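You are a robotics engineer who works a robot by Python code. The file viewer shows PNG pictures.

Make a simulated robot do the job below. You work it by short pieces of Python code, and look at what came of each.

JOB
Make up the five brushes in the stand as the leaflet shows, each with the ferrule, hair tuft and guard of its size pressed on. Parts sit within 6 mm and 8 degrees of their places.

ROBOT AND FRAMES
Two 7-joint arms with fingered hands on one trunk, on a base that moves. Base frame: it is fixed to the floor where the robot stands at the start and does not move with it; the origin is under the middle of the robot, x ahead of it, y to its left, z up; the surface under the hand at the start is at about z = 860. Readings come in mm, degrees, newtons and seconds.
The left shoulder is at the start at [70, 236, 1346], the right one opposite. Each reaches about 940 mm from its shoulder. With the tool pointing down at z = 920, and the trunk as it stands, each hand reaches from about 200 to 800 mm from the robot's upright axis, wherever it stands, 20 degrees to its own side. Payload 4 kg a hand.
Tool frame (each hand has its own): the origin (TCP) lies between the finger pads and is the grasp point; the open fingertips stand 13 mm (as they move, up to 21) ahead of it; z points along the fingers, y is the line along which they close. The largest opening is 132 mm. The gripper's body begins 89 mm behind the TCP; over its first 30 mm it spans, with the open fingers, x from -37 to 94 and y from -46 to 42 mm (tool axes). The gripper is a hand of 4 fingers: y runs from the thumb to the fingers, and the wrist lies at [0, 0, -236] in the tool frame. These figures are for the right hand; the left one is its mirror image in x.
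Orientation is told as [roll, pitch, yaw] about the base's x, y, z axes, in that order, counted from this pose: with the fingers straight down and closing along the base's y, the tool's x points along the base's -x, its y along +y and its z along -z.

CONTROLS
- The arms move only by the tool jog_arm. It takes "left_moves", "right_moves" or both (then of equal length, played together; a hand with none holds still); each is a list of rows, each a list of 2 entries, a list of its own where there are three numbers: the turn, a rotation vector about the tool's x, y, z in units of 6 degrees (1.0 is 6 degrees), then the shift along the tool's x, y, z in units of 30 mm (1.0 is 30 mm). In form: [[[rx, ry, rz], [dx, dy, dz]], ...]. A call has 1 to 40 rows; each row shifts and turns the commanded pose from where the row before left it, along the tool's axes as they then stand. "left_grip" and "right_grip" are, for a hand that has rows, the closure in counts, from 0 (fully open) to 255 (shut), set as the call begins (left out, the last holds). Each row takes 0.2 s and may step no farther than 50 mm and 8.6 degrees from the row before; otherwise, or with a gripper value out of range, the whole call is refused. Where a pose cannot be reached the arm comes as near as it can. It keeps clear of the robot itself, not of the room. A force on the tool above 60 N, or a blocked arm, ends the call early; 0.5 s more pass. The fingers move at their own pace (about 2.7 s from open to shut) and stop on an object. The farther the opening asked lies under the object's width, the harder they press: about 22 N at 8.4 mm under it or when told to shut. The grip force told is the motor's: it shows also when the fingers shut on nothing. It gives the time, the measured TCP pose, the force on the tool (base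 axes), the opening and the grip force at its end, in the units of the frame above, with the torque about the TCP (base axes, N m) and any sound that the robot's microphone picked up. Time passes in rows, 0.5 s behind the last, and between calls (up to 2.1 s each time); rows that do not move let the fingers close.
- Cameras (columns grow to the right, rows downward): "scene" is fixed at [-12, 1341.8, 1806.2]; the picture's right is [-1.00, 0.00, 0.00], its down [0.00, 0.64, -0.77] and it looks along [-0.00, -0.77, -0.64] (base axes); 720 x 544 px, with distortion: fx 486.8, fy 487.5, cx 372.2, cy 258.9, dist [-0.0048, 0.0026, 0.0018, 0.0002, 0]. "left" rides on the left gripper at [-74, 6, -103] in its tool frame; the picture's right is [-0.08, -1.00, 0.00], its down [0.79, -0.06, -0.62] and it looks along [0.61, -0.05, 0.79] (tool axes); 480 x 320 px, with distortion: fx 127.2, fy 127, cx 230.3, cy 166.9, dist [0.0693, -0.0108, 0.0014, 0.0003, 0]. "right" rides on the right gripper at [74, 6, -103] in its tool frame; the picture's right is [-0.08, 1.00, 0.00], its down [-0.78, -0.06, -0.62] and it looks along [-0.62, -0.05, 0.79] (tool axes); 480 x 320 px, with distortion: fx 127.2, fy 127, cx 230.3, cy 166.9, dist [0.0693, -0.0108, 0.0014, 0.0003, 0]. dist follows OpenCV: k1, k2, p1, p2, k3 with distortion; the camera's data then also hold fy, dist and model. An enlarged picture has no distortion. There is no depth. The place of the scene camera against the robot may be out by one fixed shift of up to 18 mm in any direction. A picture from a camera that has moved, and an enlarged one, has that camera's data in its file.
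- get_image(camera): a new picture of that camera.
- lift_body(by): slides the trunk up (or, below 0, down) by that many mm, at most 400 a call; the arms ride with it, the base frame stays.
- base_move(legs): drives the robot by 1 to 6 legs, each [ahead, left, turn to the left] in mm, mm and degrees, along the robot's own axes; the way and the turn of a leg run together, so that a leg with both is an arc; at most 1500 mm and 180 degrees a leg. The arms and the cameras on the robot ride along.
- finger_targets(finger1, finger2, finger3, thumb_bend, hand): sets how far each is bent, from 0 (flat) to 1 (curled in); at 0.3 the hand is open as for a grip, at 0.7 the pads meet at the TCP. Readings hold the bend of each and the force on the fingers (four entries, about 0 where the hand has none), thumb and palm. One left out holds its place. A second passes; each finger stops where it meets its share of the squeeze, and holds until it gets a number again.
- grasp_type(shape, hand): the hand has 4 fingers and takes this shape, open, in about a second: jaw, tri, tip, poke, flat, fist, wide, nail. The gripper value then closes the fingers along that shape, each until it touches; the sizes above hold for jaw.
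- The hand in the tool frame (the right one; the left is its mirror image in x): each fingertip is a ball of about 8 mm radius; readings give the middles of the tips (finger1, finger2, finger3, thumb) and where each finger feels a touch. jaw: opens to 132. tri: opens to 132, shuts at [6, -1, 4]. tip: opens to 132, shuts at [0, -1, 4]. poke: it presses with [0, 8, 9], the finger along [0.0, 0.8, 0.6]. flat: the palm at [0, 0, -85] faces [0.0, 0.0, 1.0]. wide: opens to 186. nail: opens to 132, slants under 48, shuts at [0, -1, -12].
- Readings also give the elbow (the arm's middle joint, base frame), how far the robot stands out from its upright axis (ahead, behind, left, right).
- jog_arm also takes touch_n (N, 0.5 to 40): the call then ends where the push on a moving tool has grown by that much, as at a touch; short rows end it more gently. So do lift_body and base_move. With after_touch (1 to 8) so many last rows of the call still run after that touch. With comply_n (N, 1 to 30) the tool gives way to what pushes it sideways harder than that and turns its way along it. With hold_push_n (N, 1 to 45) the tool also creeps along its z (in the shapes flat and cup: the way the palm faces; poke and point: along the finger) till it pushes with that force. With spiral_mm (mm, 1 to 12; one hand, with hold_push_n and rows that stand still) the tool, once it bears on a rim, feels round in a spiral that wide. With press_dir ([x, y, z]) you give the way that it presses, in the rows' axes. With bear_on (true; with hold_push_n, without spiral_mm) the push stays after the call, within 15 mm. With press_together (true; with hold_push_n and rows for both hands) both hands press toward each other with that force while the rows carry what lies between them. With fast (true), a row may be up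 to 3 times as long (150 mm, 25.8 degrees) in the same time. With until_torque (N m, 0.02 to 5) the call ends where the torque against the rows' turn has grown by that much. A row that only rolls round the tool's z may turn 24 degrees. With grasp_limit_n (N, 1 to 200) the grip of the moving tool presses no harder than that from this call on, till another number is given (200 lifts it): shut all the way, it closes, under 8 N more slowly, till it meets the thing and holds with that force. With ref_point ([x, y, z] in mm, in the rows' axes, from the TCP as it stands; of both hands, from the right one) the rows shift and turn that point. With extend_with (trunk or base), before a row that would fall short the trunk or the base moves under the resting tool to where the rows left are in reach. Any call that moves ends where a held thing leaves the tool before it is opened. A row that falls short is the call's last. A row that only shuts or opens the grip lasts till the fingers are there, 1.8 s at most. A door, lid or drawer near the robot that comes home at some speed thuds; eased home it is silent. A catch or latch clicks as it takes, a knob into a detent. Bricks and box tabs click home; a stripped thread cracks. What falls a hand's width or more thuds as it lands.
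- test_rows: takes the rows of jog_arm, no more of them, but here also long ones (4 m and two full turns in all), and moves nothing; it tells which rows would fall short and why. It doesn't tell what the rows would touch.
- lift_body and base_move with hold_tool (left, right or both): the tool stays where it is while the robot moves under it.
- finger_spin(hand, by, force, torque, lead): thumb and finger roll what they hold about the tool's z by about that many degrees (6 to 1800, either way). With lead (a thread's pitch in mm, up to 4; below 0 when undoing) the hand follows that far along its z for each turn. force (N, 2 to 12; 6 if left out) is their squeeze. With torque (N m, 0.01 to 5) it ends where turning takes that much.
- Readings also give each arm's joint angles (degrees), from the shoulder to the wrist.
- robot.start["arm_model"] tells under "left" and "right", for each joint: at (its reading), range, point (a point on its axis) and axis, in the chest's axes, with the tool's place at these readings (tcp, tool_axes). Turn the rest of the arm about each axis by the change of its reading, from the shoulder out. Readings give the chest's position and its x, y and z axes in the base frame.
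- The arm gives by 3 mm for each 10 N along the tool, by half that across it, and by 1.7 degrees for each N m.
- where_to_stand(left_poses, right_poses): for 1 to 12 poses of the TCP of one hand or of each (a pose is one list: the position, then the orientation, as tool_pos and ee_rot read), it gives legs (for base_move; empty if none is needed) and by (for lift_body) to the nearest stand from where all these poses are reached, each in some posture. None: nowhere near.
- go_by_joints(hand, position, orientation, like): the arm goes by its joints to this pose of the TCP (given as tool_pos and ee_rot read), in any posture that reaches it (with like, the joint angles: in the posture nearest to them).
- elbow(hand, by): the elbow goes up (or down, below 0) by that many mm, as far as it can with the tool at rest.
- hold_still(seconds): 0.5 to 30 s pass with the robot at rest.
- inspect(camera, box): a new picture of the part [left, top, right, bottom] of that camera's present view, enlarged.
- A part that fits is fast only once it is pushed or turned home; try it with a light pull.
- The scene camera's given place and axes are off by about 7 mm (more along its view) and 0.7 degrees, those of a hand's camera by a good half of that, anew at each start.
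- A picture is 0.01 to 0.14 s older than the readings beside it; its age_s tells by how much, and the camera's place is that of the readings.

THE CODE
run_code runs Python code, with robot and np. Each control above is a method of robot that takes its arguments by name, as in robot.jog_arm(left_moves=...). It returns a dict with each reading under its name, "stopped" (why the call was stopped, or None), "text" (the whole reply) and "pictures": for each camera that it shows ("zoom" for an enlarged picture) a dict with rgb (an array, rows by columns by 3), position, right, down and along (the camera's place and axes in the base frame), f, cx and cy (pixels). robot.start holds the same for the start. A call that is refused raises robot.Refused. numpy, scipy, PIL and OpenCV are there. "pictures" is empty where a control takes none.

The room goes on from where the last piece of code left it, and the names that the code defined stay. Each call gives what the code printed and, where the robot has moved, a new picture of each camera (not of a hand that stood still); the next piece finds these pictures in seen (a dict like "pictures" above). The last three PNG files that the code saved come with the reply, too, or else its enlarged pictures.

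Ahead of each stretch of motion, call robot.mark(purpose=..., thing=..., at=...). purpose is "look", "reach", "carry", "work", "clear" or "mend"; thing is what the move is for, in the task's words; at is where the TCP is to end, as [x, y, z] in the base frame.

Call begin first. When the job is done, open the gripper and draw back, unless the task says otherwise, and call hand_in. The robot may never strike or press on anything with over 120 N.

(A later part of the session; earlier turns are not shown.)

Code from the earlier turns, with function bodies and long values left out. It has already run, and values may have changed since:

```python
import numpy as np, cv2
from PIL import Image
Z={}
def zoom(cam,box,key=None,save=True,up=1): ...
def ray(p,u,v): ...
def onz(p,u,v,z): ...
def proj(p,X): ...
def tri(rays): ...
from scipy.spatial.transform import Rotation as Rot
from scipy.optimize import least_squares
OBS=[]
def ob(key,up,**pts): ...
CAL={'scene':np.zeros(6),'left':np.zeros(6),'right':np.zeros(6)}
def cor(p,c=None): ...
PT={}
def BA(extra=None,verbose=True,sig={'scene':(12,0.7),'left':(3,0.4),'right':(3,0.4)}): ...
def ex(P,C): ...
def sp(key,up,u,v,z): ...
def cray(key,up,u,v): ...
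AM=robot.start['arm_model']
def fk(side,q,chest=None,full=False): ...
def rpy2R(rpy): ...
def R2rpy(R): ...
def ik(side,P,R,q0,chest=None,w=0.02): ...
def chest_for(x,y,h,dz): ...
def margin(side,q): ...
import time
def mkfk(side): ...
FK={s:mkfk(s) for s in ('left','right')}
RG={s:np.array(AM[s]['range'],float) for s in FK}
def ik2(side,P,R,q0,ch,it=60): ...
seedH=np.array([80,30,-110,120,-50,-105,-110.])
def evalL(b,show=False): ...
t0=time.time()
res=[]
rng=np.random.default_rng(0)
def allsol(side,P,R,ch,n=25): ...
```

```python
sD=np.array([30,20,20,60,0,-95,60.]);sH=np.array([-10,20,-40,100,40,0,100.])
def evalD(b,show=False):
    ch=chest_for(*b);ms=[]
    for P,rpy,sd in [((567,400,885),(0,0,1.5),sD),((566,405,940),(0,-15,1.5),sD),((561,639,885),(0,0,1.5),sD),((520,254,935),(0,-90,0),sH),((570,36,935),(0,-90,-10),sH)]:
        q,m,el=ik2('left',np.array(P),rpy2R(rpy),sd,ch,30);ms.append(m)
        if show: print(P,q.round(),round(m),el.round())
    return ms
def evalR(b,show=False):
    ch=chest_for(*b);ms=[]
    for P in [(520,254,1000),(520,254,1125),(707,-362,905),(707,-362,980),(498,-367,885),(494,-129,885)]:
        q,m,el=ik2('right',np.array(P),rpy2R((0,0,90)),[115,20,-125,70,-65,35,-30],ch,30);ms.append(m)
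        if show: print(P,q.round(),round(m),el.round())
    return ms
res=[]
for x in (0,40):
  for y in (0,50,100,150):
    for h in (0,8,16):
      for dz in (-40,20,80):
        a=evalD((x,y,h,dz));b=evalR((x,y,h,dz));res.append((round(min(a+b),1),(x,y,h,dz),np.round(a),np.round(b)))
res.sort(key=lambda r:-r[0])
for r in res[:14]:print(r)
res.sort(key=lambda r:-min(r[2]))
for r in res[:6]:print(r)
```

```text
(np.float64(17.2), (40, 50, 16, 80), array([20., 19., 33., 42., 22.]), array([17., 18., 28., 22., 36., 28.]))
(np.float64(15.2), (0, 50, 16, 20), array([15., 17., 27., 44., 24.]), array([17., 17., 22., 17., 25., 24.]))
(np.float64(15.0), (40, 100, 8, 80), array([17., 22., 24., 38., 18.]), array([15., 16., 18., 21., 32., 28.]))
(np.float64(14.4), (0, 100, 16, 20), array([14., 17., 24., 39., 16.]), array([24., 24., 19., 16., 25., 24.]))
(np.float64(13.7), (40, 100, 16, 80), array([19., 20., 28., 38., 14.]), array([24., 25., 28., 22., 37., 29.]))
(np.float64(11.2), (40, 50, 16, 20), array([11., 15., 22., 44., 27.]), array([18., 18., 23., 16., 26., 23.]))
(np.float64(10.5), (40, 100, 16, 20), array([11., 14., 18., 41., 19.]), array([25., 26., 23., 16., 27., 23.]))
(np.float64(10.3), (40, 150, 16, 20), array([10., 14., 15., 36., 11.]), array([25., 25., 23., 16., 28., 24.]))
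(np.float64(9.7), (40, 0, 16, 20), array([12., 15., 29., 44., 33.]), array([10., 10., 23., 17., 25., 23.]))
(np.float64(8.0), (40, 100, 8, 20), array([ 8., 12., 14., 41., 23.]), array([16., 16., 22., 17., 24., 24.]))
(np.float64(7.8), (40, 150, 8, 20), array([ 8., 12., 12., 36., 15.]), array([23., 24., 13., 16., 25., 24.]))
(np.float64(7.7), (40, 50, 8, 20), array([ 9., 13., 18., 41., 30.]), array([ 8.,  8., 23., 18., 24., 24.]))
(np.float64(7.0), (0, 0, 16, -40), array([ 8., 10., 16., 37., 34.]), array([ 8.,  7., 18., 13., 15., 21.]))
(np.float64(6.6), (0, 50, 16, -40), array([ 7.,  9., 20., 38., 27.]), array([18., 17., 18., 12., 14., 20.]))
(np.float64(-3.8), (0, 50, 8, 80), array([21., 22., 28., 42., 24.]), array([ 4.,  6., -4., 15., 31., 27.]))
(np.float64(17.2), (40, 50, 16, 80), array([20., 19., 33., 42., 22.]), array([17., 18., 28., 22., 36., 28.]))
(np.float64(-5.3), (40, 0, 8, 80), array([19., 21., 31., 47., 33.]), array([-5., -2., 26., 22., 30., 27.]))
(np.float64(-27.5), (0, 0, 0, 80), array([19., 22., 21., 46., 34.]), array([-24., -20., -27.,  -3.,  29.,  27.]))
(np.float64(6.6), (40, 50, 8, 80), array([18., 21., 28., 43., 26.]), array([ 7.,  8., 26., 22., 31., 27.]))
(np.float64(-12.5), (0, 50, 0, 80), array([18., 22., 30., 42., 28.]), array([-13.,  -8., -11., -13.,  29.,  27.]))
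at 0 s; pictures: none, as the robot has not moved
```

```python
from scipy.spatial.transform import Slerp
ST={'r':robot.start}
LOG=[]
def upd(r,show=None):
    ST['r']={**ST['r'],**r}
    LOG.append({k:v for k,v in r.items() if k!='pictures'})
    if r.get('stopped'): print('STOPPED:',r['stopped'])
    if show: rep(show,r)
    return r
def rep(side,r=None):
    r=ST['r']
    g=lambda k:r.get(side+'_'+k)
    print(f"t={r['t']} {side} pos",g('tool_pos'),'rot',g('ee_rot'),'F',g('contact_force'),'T',g('ft_torque'),'gap',g('finger_gap'),'grip',g('finger_force'))
    print('    q',g('joint angles'),'elbow',g('elbow'),'tips',g('fingertips'),'ff',g('finger forces'))
def pose(side):
    r=ST['r'];return np.array(r[side+'_tool_pos'],float),rpy2R(r[side+'_ee_rot'])
def rows_from(poses,P0,R0):
    rows=[];P,R=P0,R0
    for Q,S in poses:
        d=R.T@(Q-P)/30;w=np.degrees(Rot.from_matrix(R.T@S).as_rotvec())/6
        rows.append([[float(x) for x in w],[float(x) for x in d]]);P,R=Q,S
    return rows
def plan(P0,R0,wps,v=38,w=7.5,blend=40,n=None,ramp=3):
    """corner-rounded path through waypoints [(P,R)], eased at both ends"""
    W=[(P0,R0)]+[(np.array(p,float),(r if np.shape(r)==(3,3) else rpy2R(r))) for p,r in wps]
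    def lerp(a,b,t): return a[0]+(b[0]-a[0])*t, a[1]@Rot.from_rotvec(Rot.from_matrix(a[1].T@b[1]).as_rotvec()*t).as_matrix()
    def L(a,b): return max(np.linalg.norm(a[0]-b[0]),np.degrees(Rot.from_matrix(a[1].T@b[1]).magnitude())*v/w,1e-6)
    bl=blend if np.ndim(blend) else [blend]*len(W)
    D=[W[0]];cur=W[0]
    for i in range(1,len(W)):
        if i<len(W)-1:
            la,lb=L(W[i-1],W[i]),L(W[i],W[i+1]);b=bl[i-1]
            a=lerp(W[i],W[i-1],min(b/la,.5));c=lerp(W[i],W[i+1],min(b/lb,.5))
            D+=[lerp(cur,a,t) for t in np.linspace(0,1,25)[1:]]
            D+=[lerp(lerp(a,W[i],t),lerp(W[i],c,t),t) for t in np.linspace(0,1,15)[1:]];cur=c
        else: D+=[lerp(cur,W[i],t) for t in np.linspace(0,1,25)[1:]]
    s=np.concatenate([[0],np.cumsum([L(D[i],D[i+1]) for i in range(len(D)-1)])])
    def prof(N):
        k=np.arange(N);return np.minimum(1,np.minimum((k+1)/(ramp+.0),(N-k)/(ramp+.0)))
    N=n or 1
    while not n and prof(N).sum()*v<s[-1]: N+=1
    u=np.cumsum(prof(N));u=u/u[-1]*s[-1]
    out=[]
    for x in u:
        i=min(np.searchsorted(s,x,side='right')-1,len(D)-2);out.append(lerp(D[i],D[i+1],min(1,(x-s[i])/(s[i+1]-s[i]))))
    return out
def go(side,wps,grip=None,test=False,v=38,w=7.5,blend=40,n=None,ramp=3,pad=0,quiet=False,**kw):
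    P0,R0=pose(side);ps=plan(P0,R0,wps,v,w,blend,n,ramp);rows=rows_from(ps,P0,R0)+[[[0,0,0],[0,0,0]]]*pad
    if test:
        print(len(rows),'rows:',robot.test_rows(**{side+'_moves':rows})['text']);return
    a={side+'_moves':rows}
    if grip is not None: a[side+'_grip']=int(grip)
    r=robot.jog_arm(**a,**kw);upd(r,None if quiet else side);return r
ZERO=[[0,0,0],[0,0,0]]
evalD((20,70,16,50),True);evalR((20,70,16,50),True)
robot.mark(purpose='reach',thing='black handle',at=[351,313,1218])
r=upd(robot.base_move(legs=[[30,66,16]]));print(r['text'])
r=upd(robot.lift_body(by=50));print(r['text'])
```

```text
(567, 400, 885) [ 28.  -3.  -8.  69.   7. -98.  78.] 17 [ 212.  345. 1104.]
(566, 405, 940) [ 19.  -3.  -6.  91.   8. -95.  74.] 20 [ 164.  332. 1077.]
(561, 639, 885) [ 45.  11.  11.  40.  -5. -86.  65.] 29 [ 254.  459. 1178.]
(520, 254, 935) [ -4.  19. -52.  90.  38.   9. 107.] 42 [  -6.  399. 1058.]
(570, 36, 935) [  9.  -3. -70.  67.  44.   7. 107.] 20 [  96.  288. 1056.]
(520, 254, 1000) [  99.   -3. -121.   79.  -61.   15.    8.] 20 [ 471.   -1. 1435.]
(520, 254, 1125) [ 117.   -2. -121.   85.  -60.   29.   13.] 21 [ 446.  -13. 1537.]
(707, -362, 905) [  80.   51. -119.   41.  -59.   22.  -76.] 25 [ 447. -313. 1337.]
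(707, -362, 980) [  93.   56. -124.   52.  -65.   20.  -74.] 19 [ 436. -339. 1390.]
(498, -367, 885) [  69.   86. -106.   97.  -53.   -5.  -65.] 31 [ 291. -455. 1369.]
(494, -129, 885) [  80.   60. -117.  111.  -58.  -16.  -27.] 26 [ 418. -357. 1348.]
t: 1.9
left_tool_pos: [350.3, 313.8, 1167.4]
left_ee_rot: [-0.1, 0.1, 16.0]
left_contact_force: [-0.2, 0.9, -0.4]
left_ft_torque: [-0.02, -0.02, -0.02]
left_finger_gap: 131.9
left_finger_force: 0.0
left_shape: jaw
left_bend: [0.3, 0.3, 0.3, 0.3]
left_finger forces: [0.0, 0.0, 0.0, 0.0, 0.0, 0.0]
left_fingertips: [[-22.6, 74.1, 4.2], [0.3, 73.8, 4.8], [22.3, 74.1, 4.1], [0.8, -76.2, 4.2]]
left_joint angles: [121.5, 38.2, -97.4, 132.1, -82.3, 26.4, -85.8]
left_elbow: [211.9, 572.0, 1495.1]
right_tool_pos: [503.5, 34.7, 1157.1]
right_ee_rot: [-0.1, 0.1, 15.9]
right_contact_force: [0.2, 0.5, -0.3]
right_ft_torque: [0.01, 0.03, 0.0]
right_finger_gap: 132.0
right_finger_force: 0.1
right_shape: jaw
right_bend: [0.3, 0.3, 0.3, 0.3]
right_finger forces: [0.1, 0.1, 0.0, 0.0, 0.1, 0.0]
right_fingertips: [[22.7, 74.0, 4.9], [-0.5, 74.6, 4.9], [-23.4, 73.7, 5.3], [-0.6, -75.0, 4.2]]
right_joint angles: [119.8, 38.5, -103.5, 118.7, -83.7, 22.8, 78.7]
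right_elbow: [450.4, -250.2, 1482.5]
trunk travel left (down, up): [-825.0, 115.0]
robot x, y, heading: [19.9, 76.0, 16.0]
stands out: [502.0, 288.0, 496.0, 499.0]
chest position: [24.4, 74.1, 1345.8]
chest axes: [[0.9618, 0.2736, -0.0033], [-0.2736, 0.9619, -0.0006], [0.003, 0.0015, 1.0]]
t: 3.1
left_tool_pos: [352.2, 314.1, 1216.5]
left_ee_rot: [0.0, 0.2, 16.0]
left_contact_force: [0.1, 0.1, -0.7]
left_ft_torque: [0.01, 0.01, 0.02]
left_finger_gap: 131.9
left_finger_force: 0.1
left_shape: jaw
left_bend: [0.3, 0.3, 0.3, 0.3]
left_finger forces: [0.1, 0.0, 0.0, 0.0, 0.0, 0.1]
left_fingertips: [[-22.6, 74.1, 4.2], [0.3, 73.8, 4.8], [22.3, 74.1, 4.1], [0.8, -76.2, 4.2]]
left_joint angles: [121.5, 38.1, -97.4, 132.1, -82.3, 26.4, -85.8]
left_elbow: [213.2, 565.5, 1546.0]
right_tool_pos: [503.5, 32.8, 1207.6]
right_ee_rot: [-0.1, 0.2, 15.8]
right_contact_force: [1.0, -0.5, 0.3]
right_ft_torque: [-0.03, -0.02, -0.01]
right_finger_gap: 132.0
right_finger_force: 0.0
right_shape: jaw
right_bend: [0.3, 0.3, 0.3, 0.3]
right_finger forces: [0.0, 0.1, 0.0, 0.0, 0.1, 0.0]
right_fingertips: [[22.7, 74.0, 4.9], [-0.5, 74.6, 4.9], [-23.4, 73.7, 5.3], [-0.6, -75.0, 4.2]]
right_joint angles: [119.9, 38.5, -103.6, 118.7, -83.7, 22.8, 78.7]
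right_elbow: [449.4, -252.2, 1534.6]
trunk travel left (down, up): [-875.0, 65.0]
robot x, y, heading: [20.0, 75.8, 16.0]
stands out: [502.0, 288.0, 495.0, 500.0]
chest position: [24.3, 72.8, 1395.6]
chest axes: [[0.9619, 0.2733, -0.0037], [-0.2733, 0.9619, 0.0], [0.0035, 0.0011, 1.0]]
at 3 s; pictures: scene, right, left
```

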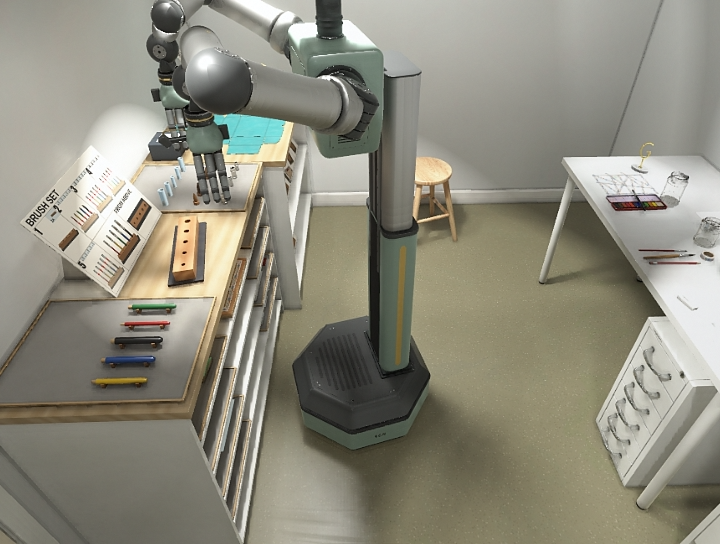

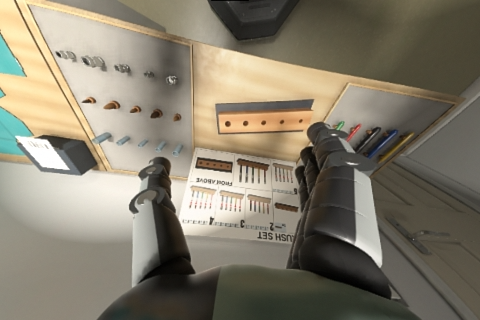

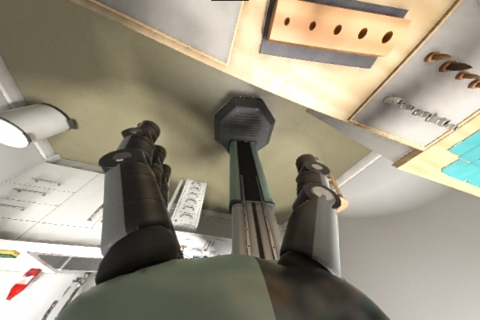

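```python
p=zoom('right',[180,150,305,245]);Image.fromarray(p['rgb'][::-1,::-1]).resize((1200,800),Image.BICUBIC).save('a.png')
zoom('right',[212,90,318,145],'r1a',up=2)
zoom('left',[262,0,412,70],'l1a',up=2)
```

```text
at 3 s; pictures: a.png, r1a.png, l1a.png
```

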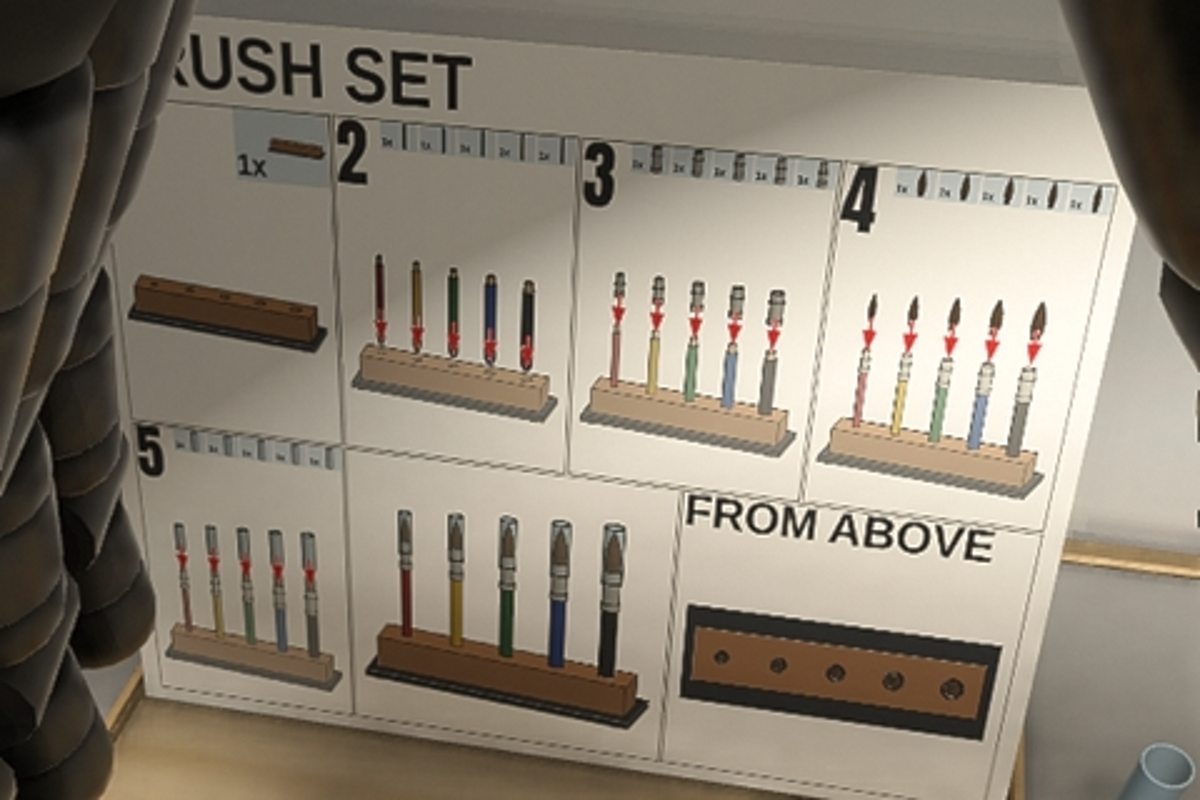

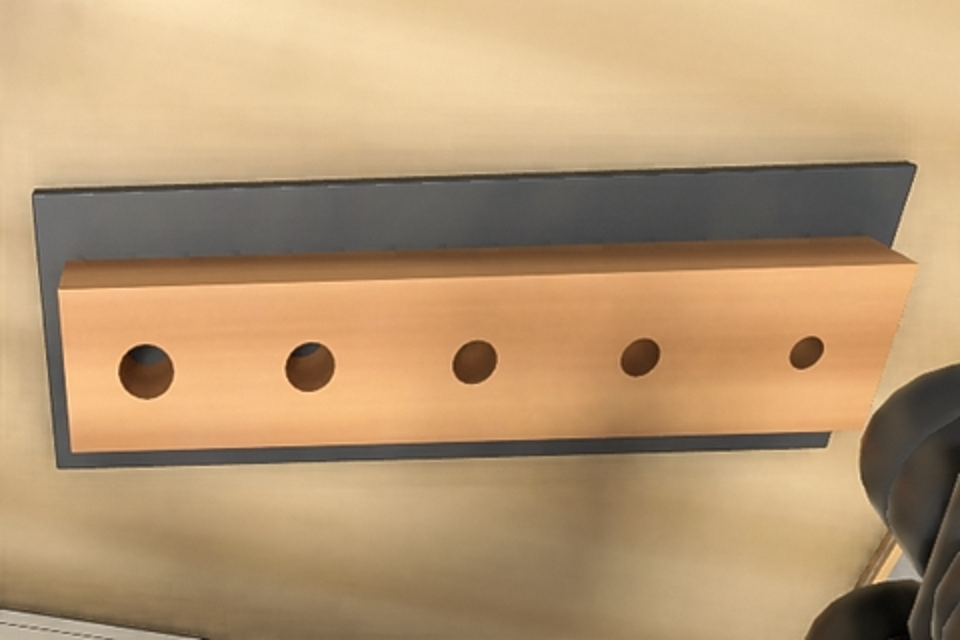

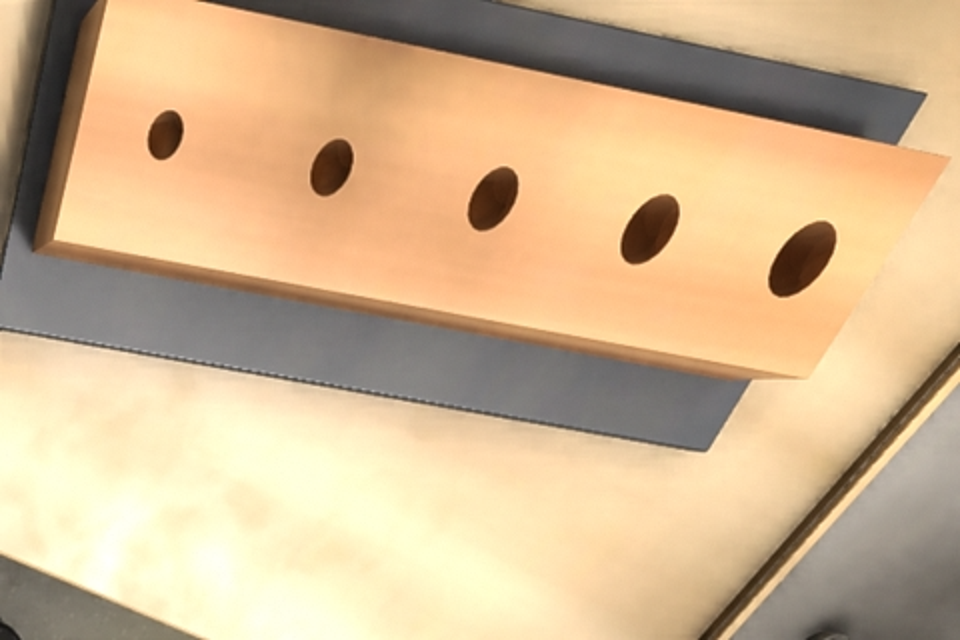

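```python
ob('r1a',2,H5=(146.5,371.5),H4=(310.5,366.5),H3=(475,362),H2=(640.5,357.5),H1=(806.5,353),Ca=(917,263),Ce=(870,237),Cc=(59,289),Cd=(73,452),Cf=(916,165))
ob('l1a',2,H1=(165.5,135),H2=(332,167.5),H3=(493,198.5),H4=(650,229),H5=(802.5,258.5),Ca=(52,240),Ce=(33,250),Cc=(807,377),Cd=(949,157))
zoom('right',[50,40,190,125],'r1b',up=3)
zoom('right',[80,90,195,165],'r1c',up=3)
zoom('left',[378,40,480,135],'l1b',up=3)
```

```text
at 3 s; pictures: r1b.png, r1c.png, l1b.png
```

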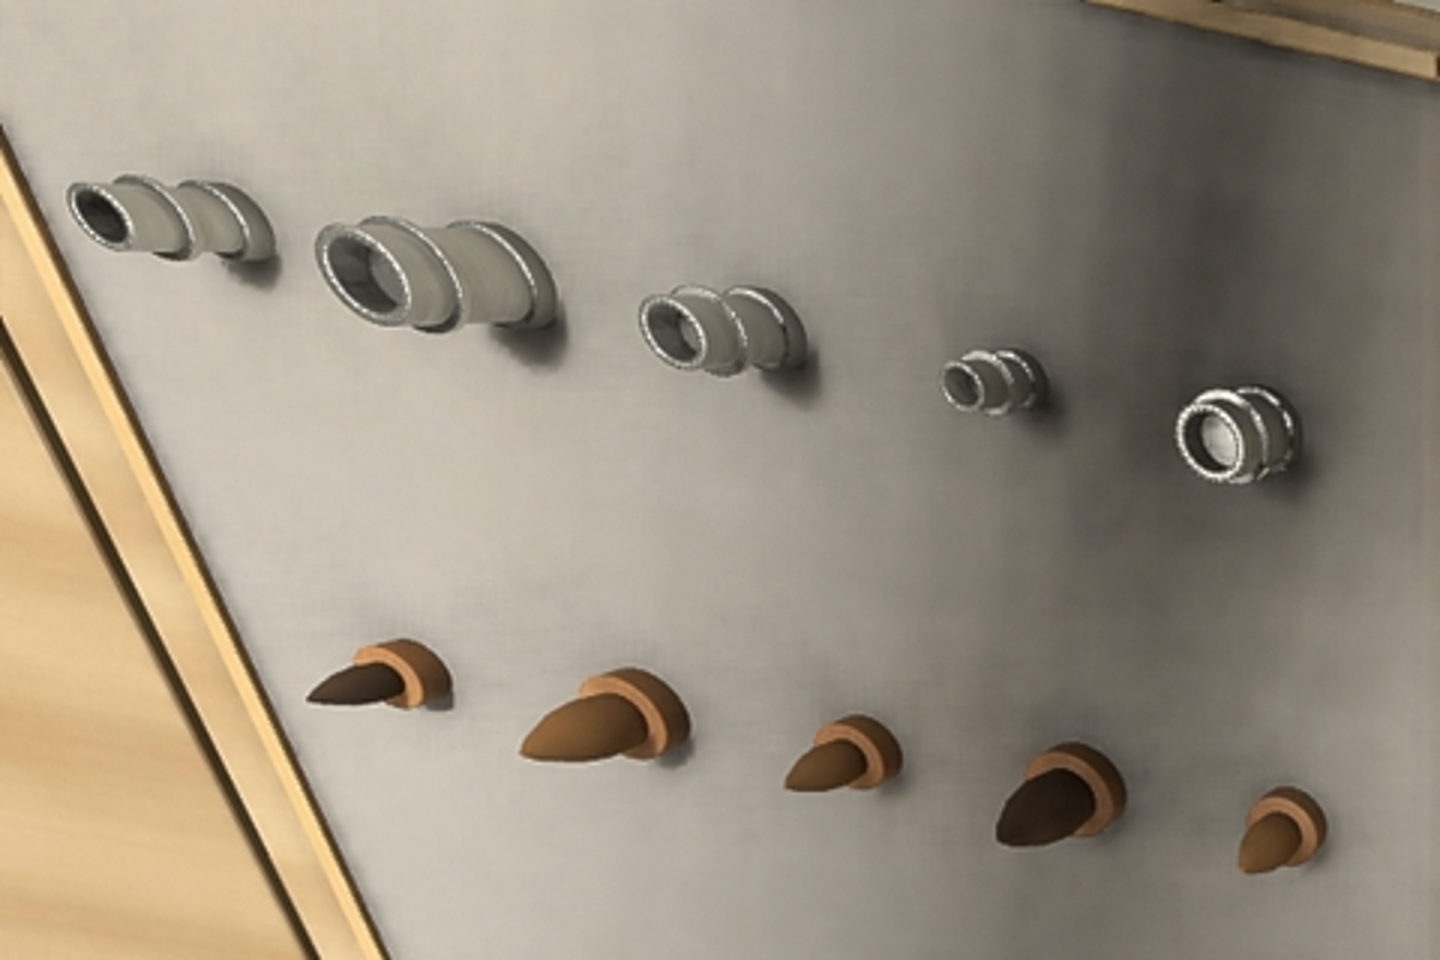

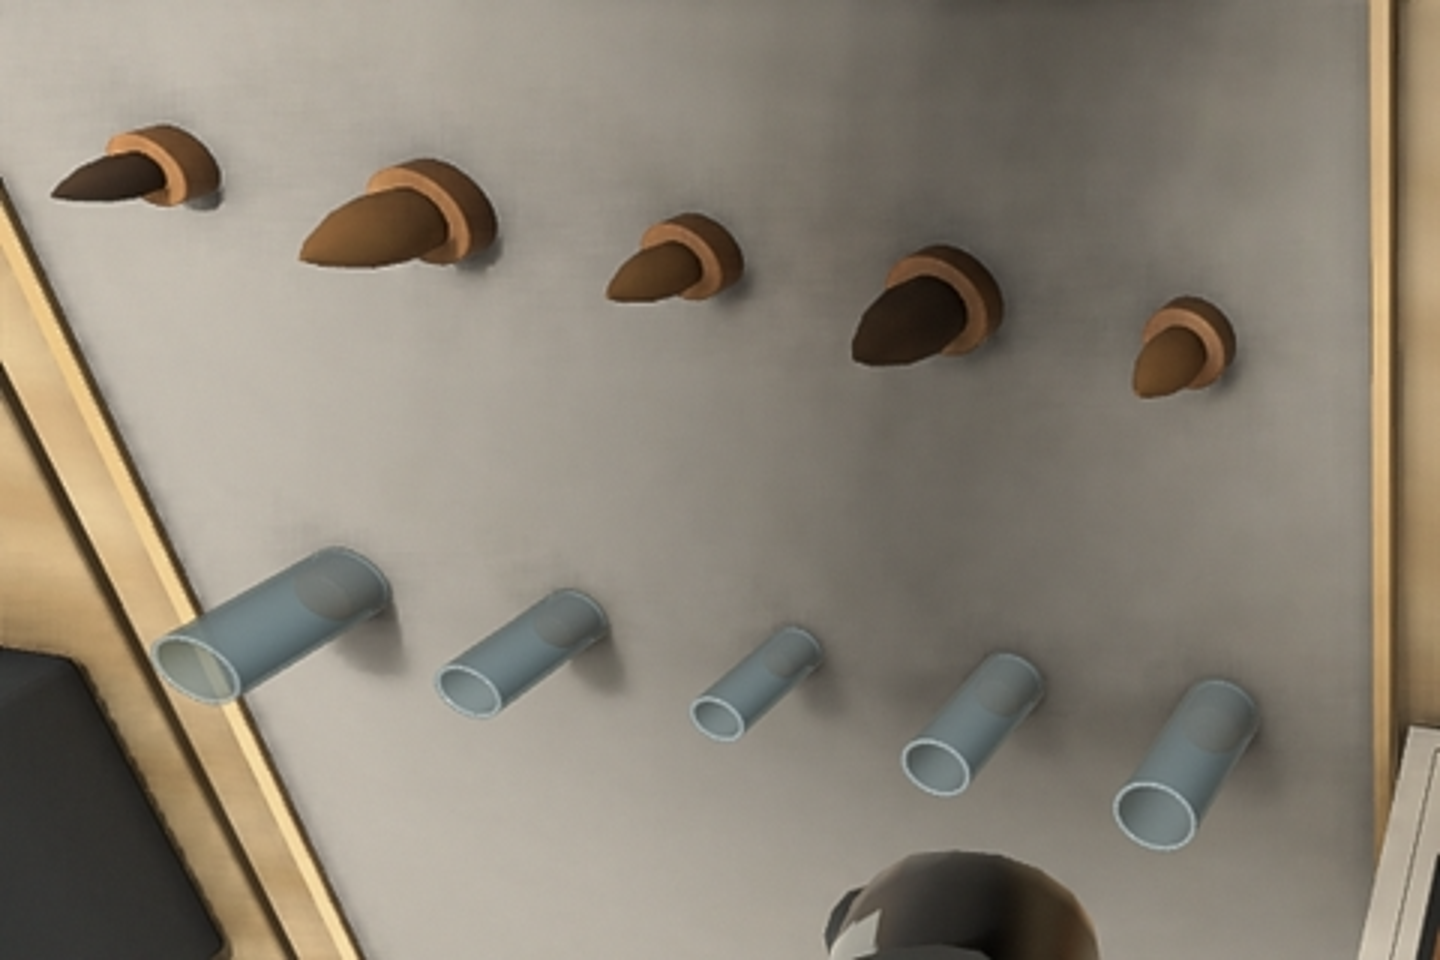

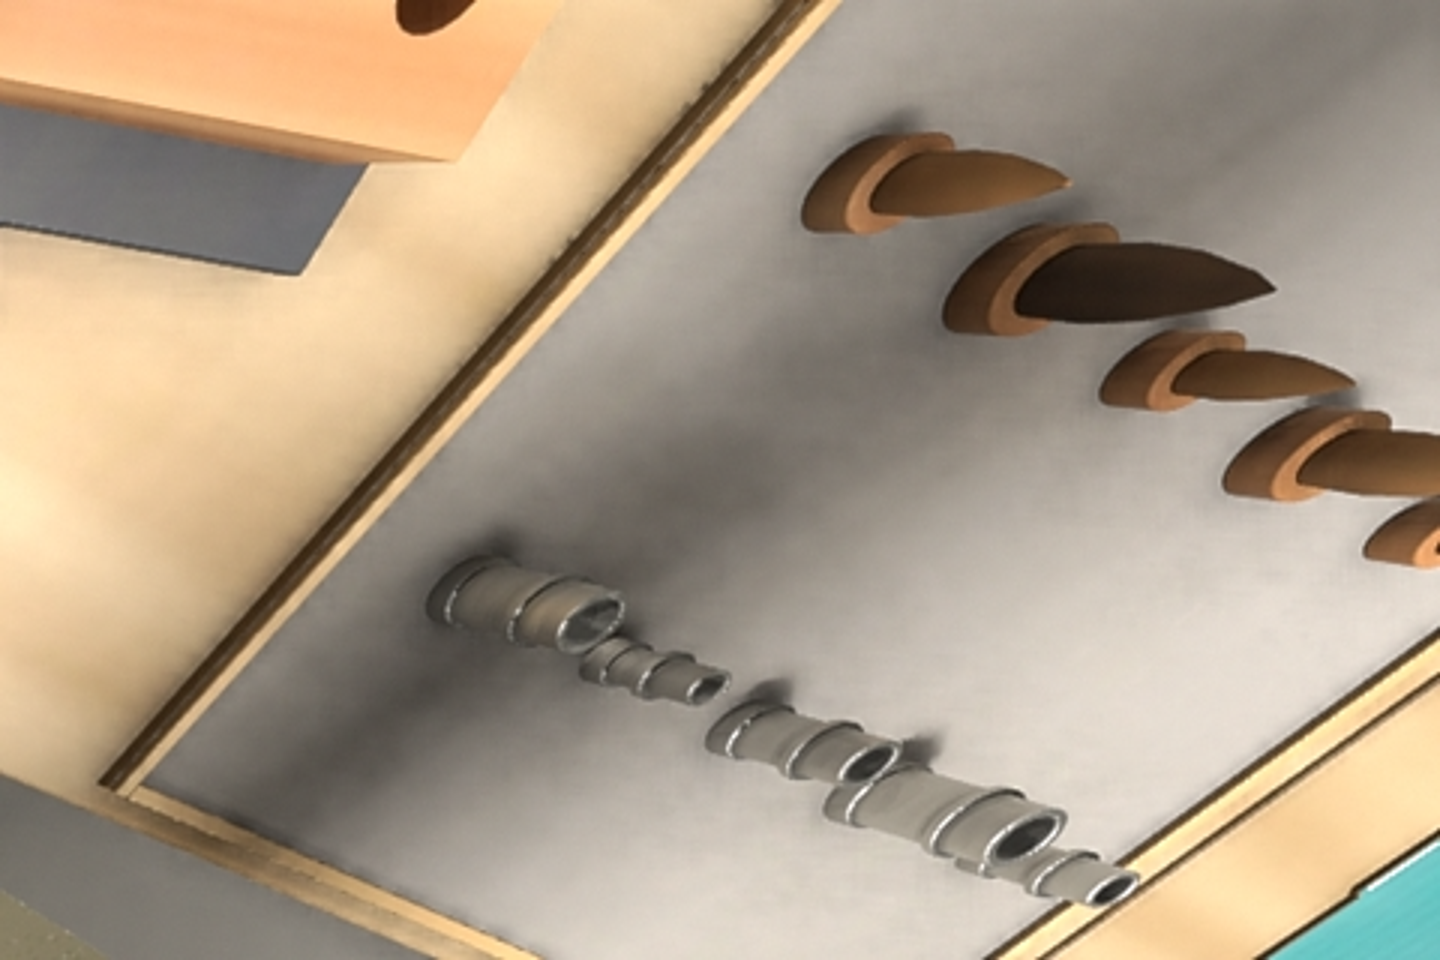

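```python
ob('r1b',3,F1=(100,216),F2=(364,274),F3=(674,333),F4=(962,386),F5=(1210,442),T1=(308,698),T2=(521,751),T3=(786,785))
ob('r1c',3,G1=(196,670),G2=(469,690),G3=(718,719),G4=(937,767),G5=(1156,816))
ob('l1b',3,F5=(591,621),F4=(708,685),F3=(870,761),F2=(1026,837),F1=(1112,887),T5=(1071,183),T4=(1276,288),T3=(1355,383))
ob('r0f',2,T1=(389,505),T2=(659,513))
def vid(p): return (p['cam'],)+tuple(np.round(p['position'],1)) if p['cam']!='scene' else None
VD={}
def cor(p,c=None,vd=None):
    c=CAL[p['cam']] if c is None else c
    if vd is None: vd=VD.get(vid(p),np.zeros(6))
    c=c+vd
    R=np.stack([p['right'],p['down'],p['along']],1)
    U,_,Vt=np.linalg.svd(R);R=U@Vt
    R2=R@Rot.from_rotvec(np.radians(c[3:])).as_matrix()
    q=dict(p);q['position']=np.array(p['position'])+R@c[:3];q['right'],q['down'],q['along']=R2.T
    return q
def BA(extra=None,verbose=True,sig={'scene':(12,0.7),'left':(3,0.4),'right':(3,0.4)}):
    names=sorted(n for n in set(o[1] for o in OBS) if len(set(vid(Z[o[0]]) for o in OBS if o[1]==n))>1)
    idx={n:i for i,n in enumerate(names)}
    X0=[PT[n] if n in PT else tri([ray(cor(Z[k]),u,v) for k,m,u,v in OBS if m==n])[0] for n in names]
    cams=['scene','left','right'];O=[o for o in OBS if o[1] in idx]
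    keys=sorted(set(o[0] for o in O));views=sorted(set(vid(Z[k]) for k in keys)-{None});nv=len(views)
    G={k:([idx[o[1]] for o in O if o[0]==k],np.array([o[2:] for o in O if o[0]==k])) for k in keys}
    x0=np.concatenate([np.concatenate([CAL[c] for c in cams]),np.ravel([VD.get(v,np.zeros(6)) for v in views]),np.ravel(X0)])
    def res(x,det=False):
        C={c:x[6*i:6*i+6] for i,c in enumerate(cams)};V=x[18:18+6*nv].reshape(-1,6);X=x[18+6*nv:].reshape(-1,3)
        r=[];D={}
        for k in keys:
            v=vid(Z[k]);p=cor(Z[k],C[Z[k]['cam']],V[views.index(v)] if v else np.zeros(6))
            I,uv=G[k];d=X[I]-p['position'];dist=np.linalg.norm(d,axis=1);dep=d@p['along']
            e=(proj(p,X[I])-uv)/p['f']*(dep*dep/dist)[:,None];r.append(e.ravel()/0.3);D[k]=e
        if det: return D
        for c in cams: r+=[C[c][:3]/sig[c][0],C[c][3:]/sig[c][1]]
        r+=[V[:,:3].ravel()/0.8,V[:,3:].ravel()/0.1]
        if extra: r.append(np.array(extra({n:X[idx[n]] for n in names},C)))
        return np.concatenate(r)
    s=least_squares(res,x0,loss='soft_l1',f_scale=2.5,max_nfev=25)
    for i,c in enumerate(cams): CAL[c]=s.x[6*i:6*i+6]
    for i,v in enumerate(views): VD[v]=s.x[18+6*i:24+6*i]
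    X=s.x[18+6*nv:].reshape(-1,3)
    for n in names: PT[n]=X[idx[n]]
    D=res(s.x,True);sd=np.sqrt(np.diag(np.linalg.pinv(s.jac.T@s.jac)))
    print(CAL);print('sd',sd[:18],sd[-3:])
    print('max res',{k:round(float(np.abs(D[k]).max()),1) for k in keys})
    if verbose:
        for v in views: print(v[0],VD[v])
        print({n:PT[n].round(1).tolist() for n in names})
    return s
def ex(P,C):
    zs=[P[n][2] for n in ['H1','H2','H3','H4','H5','Ca','Cb','Cc','Cd']]
    return list((np.array(zs)-np.mean(zs))/0.2)+list((P['Ca']-P['Ce'])[:2]/0.3)
s=BA(ex)
def chest_now(): return (np.array(ST['r']['chest position']),np.array(ST['r']['chest axes']).T)
for P in [(564,519,960),(564,519,890)]:
    print(ik2('left',np.array(P),rpy2R((0,0,1.6)),sD,chest_now()))
```

```text
{'scene': array([-0.74, -5.67,  6.38,  0.54,  0.48,  0.34]), 'left': array([-3.19,  0.74, -1.13, -0.14, -0.33, -0.11]), 'right': array([-0.21, -0.89,  1.05,  0.28, -0.1 ,  0.25])}
sd [5.23 4.17 6.54 0.11 0.19 0.22 2.23 2.22 2.22 0.23 0.16 0.19 2.22 2.22 2.2  0.2  0.15 0.17] [2.87 2.63 2.87]
max res {'l0a': 0.1, 'l0b': 0.5, 'l0c': 0.1, 'l1a': 0.4, 'l1b': 0.2, 'r0a': 0.2, 'r0b': 0.1, 'r0c': 0.3, 'r0d': 0.1, 'r0e': 0.1, 'r0f': 0.1, 'r1a': 0.4, 'r1b': 0.3, 'r1c': 0.3, 's0a': 0.3, 's0b': 0.2, 's0c': 0.3, 's0d': 0.1}
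left [-0.01 -0.03  0.05 -0.01 -0.05  0.02]
left [-0.2   0.08 -0.13 -0.    0.03 -0.03]
right [-0.    0.14  0.8  -0.04 -0.05  0.04]
right [-0.01 -0.21 -0.71  0.06  0.05 -0.03]
{'Bg': [503.9, 399.9, 882.1], 'Bk': [501.3, 519.3, 884.1], 'Br': [502.6, 459.6, 880.2], 'Ca': [486.3, 276.1, 906.3], 'Cb': [540.2, 288.5, 906.4], 'Cc': [548.1, 5.1, 906.4], 'Cd': [602.1, 17.6, 906.4], 'Ce': [486.4, 276.2, 872.0], 'Cf': [463.0, 280.7, 870.1], 'F1': [497.3, -365.5, 901.1], 'F2': [496.2, -305.9, 910.2], 'F3': [495.0, -246.4, 904.0], 'F4': [493.6, -186.8, 898.2], 'F5': [492.4, -127.4, 906.9], 'G1': [705.4, -360.5, 922.9], 'G2': [704.8, -301.5, 914.3], 'G3': [703.8, -242.0, 910.2], 'G4': [702.4, -182.5, 917.9], 'G5': [700.8, -122.8, 926.4], 'H1': [519.6, 255.3, 906.5], 'H2': [531.9, 201.0, 906.5], 'H3': [544.3, 146.7, 906.4], 'H4': [556.7, 92.3, 906.5], 'H5': [569.1, 37.9, 906.4], 'Sg': [618.5, 402.6, 882.3], 'Sk': [615.9, 522.1, 884.6], 'Sr': [616.9, 462.2, 880.4], 'T1': [596.5, -363.2, 904.0], 'T2': [594.8, -303.1, 917.1], 'T3': [594.2, -244.2, 908.1], 'T4': [593.1, -184.9, 919.9], 'T5': [591.7, -125.3, 912.1]}
(array([  34.67,    2.85,    2.9 ,   71.14,    2.54, -105.9 ,   69.29]), np.float64(9.102840925556706), array([ 232.35,  396.35, 1128.29]))
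(array([ 33.31,   2.48,   3.42,  62.15,   2.06, -95.53,  69.48]), np.float64(19.471736915398168), array([ 226.77,  392.75, 1122.99]))
at 3 s; pictures: none, as the robot has not moved
```

```python
ch=chest_now();q0=np.array(ST['r']['left_joint angles'])
for P,rpy in [((555,520,975),(0,-12,1.6)),((500,500,1050),(0,-35,1.6))]:
    q1,m,el=ik2('left',np.array(P),rpy2R(rpy),sD,ch);print(P,q1,m)
    for t in np.linspace(0,1,11):
        p,R,J,pt=FK['left'](q0+(q1-q0)*t,ch);print('  ',round(t,1),p.round(),R[:,2].round(2),'elbow',pt[3].round(),'wrist',pt[5].round())
print('wall',sp('s0f',2,238,545,860),sp('s0f',2,0,845,860))
go('left',[((564,520,960),(0,0,1.6)),((564,520,890),(0,0,1.6))],test=True)
```

```text
(555, 520, 975) [  26.18    0.05    8.18   86.69    4.59 -101.52   63.61] 13.478102817880838
   0.0 [ 348.  313. 1219.] [ 0.  0. -1.] elbow [ 213.  569. 1545.] wrist [ 347.  313. 1455.]
   0.1 [ 420.  213. 1238.] [ 0.22 -0.25 -0.94] elbow [ 248.  558. 1511.] wrist [ 368.  273. 1461.]
   0.2 [ 479.  121. 1292.] [ 0.4  -0.51 -0.76] elbow [ 276.  545. 1471.] wrist [ 385.  241. 1473.]
   0.3 [ 533.   63. 1374.] [ 0.55 -0.68 -0.49] elbow [ 297.  531. 1425.] wrist [ 403.  223. 1490.]
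   0.4 [ 591.   61. 1461.] [ 0.7  -0.69 -0.19] elbow [ 310.  515. 1375.] wrist [ 425.  223. 1506.]
   0.5 [ 654.  120. 1520.] [ 0.85 -0.52  0.02] elbow [ 314.  496. 1324.] wrist [ 452.  243. 1515.]
   0.6 [ 713.  228. 1521.] [ 0.97 -0.24  0.05] elbow [ 308.  476. 1272.] wrist [ 484.  283. 1508.]
   0.7 [ 748.  353. 1447.] [ 0.99  0.06 -0.12] elbow [ 293.  453. 1221.] wrist [ 514.  339. 1476.]
   0.8 [ 738.  461. 1308.] [ 0.86  0.24 -0.45] elbow [ 269.  428. 1174.] wrist [ 535.  403. 1414.]
   0.9 [ 672.  521. 1136.] [ 0.58  0.23 -0.78] elbow [ 236.  401. 1133.] wrist [ 535.  466. 1322.]
   1.0 [555. 520. 975.] [ 0.21  0.01 -0.98] elbow [ 196.  371. 1098.] wrist [ 506.  519. 1206.]
(500, 500, 1050) [ 12.66  -4.62   6.84 116.87  46.08 -98.75  24.39] 16.25414394735739
   0.0 [ 348.  313. 1219.] [ 0.  0. -1.] elbow [ 213.  569. 1545.] wrist [ 347.  313. 1455.]
   0.1 [ 396.  187. 1227.] [ 0.17 -0.31 -0.93] elbow [ 252.  556. 1505.] wrist [ 355.  261. 1448.]
   0.2 [ 423.   66. 1285.] [ 0.28 -0.64 -0.71] elbow [ 283.  542. 1457.] wrist [ 356.  218. 1453.]
   0.3 [ 444.  -11. 1386.] [ 0.37 -0.86 -0.35] elbow [ 304.  524. 1402.] wrist [ 356.  192. 1469.]
   0.4 [ 478.  -16. 1503.] [ 0.5  -0.87  0.05] elbow [ 313.  504. 1343.] wrist [ 361.  189. 1491.]
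   0.5 [ 533.   56. 1589.] [ 0.67 -0.65  0.35] elbow [ 310.  481. 1284.] wrist [ 374.  210. 1508.]
   0.6 [ 597.  183. 1604.] [ 0.86 -0.3   0.41] elbow [ 295.  454. 1226.] wrist [ 393.  254. 1509.]
   0.7 [ 645.  326. 1531.] [0.98 0.04 0.2 ] elbow [ 269.  425. 1173.] wrist [ 413.  315. 1483.]
   0.8 [ 648.  441. 1384.] [ 0.95  0.24 -0.18] elbow [ 231.  393. 1127.] wrist [ 423.  384. 1427.]
   0.9 [ 596.  500. 1208.] [ 0.79  0.22 -0.57] elbow [ 185.  359. 1090.] wrist [ 409.  448. 1343.]
   1.0 [ 500.  500. 1050.] [ 0.57  0.02 -0.82] elbow [ 132.  323. 1065.] wrist [ 364.  496. 1244.]
wall [879.56 262.94 860.  ] [893.92 564.47 860.  ]
15 rows: every row is in reach
left fingertips at the last pose, as now bent (base frame): [[583.0, 595.0, 887.0], [560.0, 594.0, 887.0], [537.0, 594.0, 887.0], [565.0, 444.0, 888.0]]
at 3 s; pictures: scene
```

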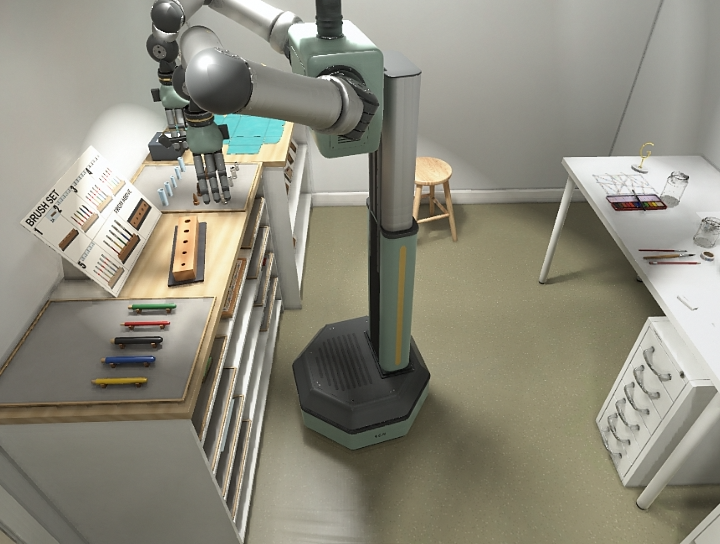

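```python
P=np.array([520,520,1030.]);rpy=(0,-28,1.6)
q1,m,el=ik2('left',P,rpy2R(rpy),sD,ch);print(q1,m,el)
robot.mark(purpose='reach',thing='black handle',at=P.tolist())
try:
    r=upd(robot.go_by_joints(hand='left',position=P.tolist(),orientation=list(rpy),like=[float(x) for x in q1]));print(r['text'])
except robot.Refused as e: print('refused',e)
```

```text
[ 17.19  -4.68  11.74 108.11  24.96 -99.57  40.3 ] 15.427126612300796 [ 155.71  332.1  1073.62]
t: 10.7
left_tool_pos: [520.6, 520.6, 1030.5]
left_ee_rot: [0.1, -28.1, 1.6]
left_contact_force: [0.0, 0.0, -0.6]
left_ft_torque: [-0.02, -0.03, 0.02]
left_finger_gap: 132.0
left_finger_force: 0.1
left_shape: jaw
left_bend: [0.3, 0.3, 0.3, 0.3]
left_finger forces: [0.0, 0.0, 0.0, 0.0, 0.0, 0.0]
left_fingertips: [[-22.6, 74.1, 4.2], [0.3, 73.8, 4.8], [22.3, 74.1, 4.1], [0.8, -76.2, 4.2]]
left_joint angles: [16.7, -3.8, 10.4, 108.9, 28.2, -99.9, 38.6]
left_elbow: [152.6, 334.3, 1076.0]
right_tool_pos: [503.0, 32.4, 1208.1]
right_ee_rot: [-0.1, 0.1, 15.9]
right_contact_force: [-0.5, -0.8, -0.9]
right_ft_torque: [0.01, 0.01, 0.0]
right_finger_gap: 132.0
right_finger_force: 0.1
right_shape: jaw
right_bend: [0.3, 0.3, 0.3, 0.3]
right_finger forces: [0.1, 0.1, 0.1, 0.0, 0.0, 0.0]
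right_fingertips: [[22.7, 74.0, 4.9], [-0.5, 74.6, 4.9], [-23.4, 73.7, 5.3], [-0.6, -75.0, 4.2]]
right_joint angles: [119.7, 38.5, -103.5, 118.7, -83.7, 22.7, 78.7]
right_elbow: [449.4, -252.2, 1534.6]
trunk travel left (down, up): [-875.0, 65.0]
robot x, y, heading: [20.0, 75.8, 16.0]
stands out: [656.0, 288.0, 382.0, 501.0]
chest position: [24.9, 72.9, 1396.4]
chest axes: [[0.9619, 0.2733, -0.0033], [-0.2733, 0.9619, 0.0003], [0.0032, 0.0006, 1.0]]
at 11 s; pictures: scene, left
```

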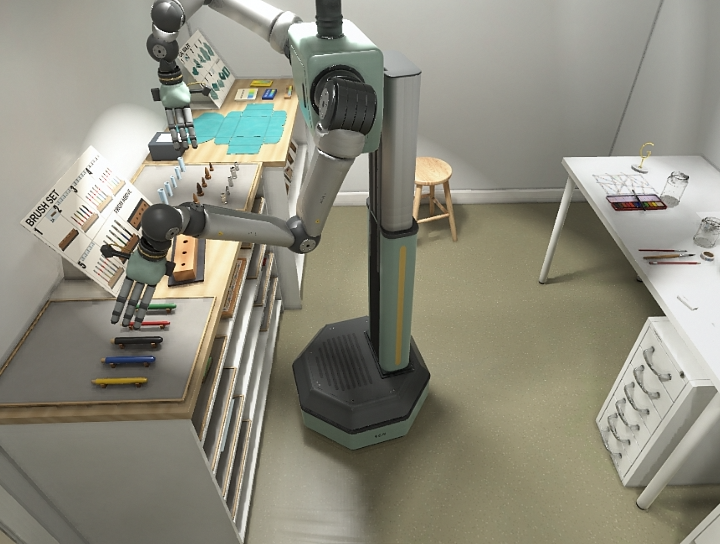

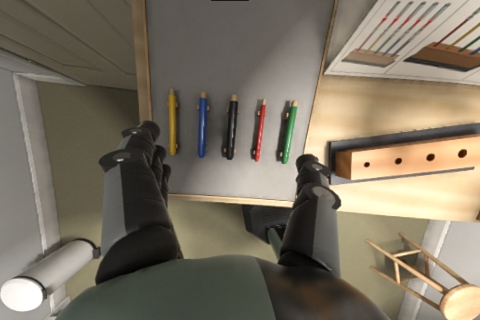

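```python
zoom('left',[160,82,305,172],'l2a',up=3)
zoom('left',[325,125,480,185],'l2b',up=2)
zoom('scene',[95,240,185,335],'s2a',up=2)
```

```text
at 11 s; pictures: l2a.png, l2b.png, s2a.png
```

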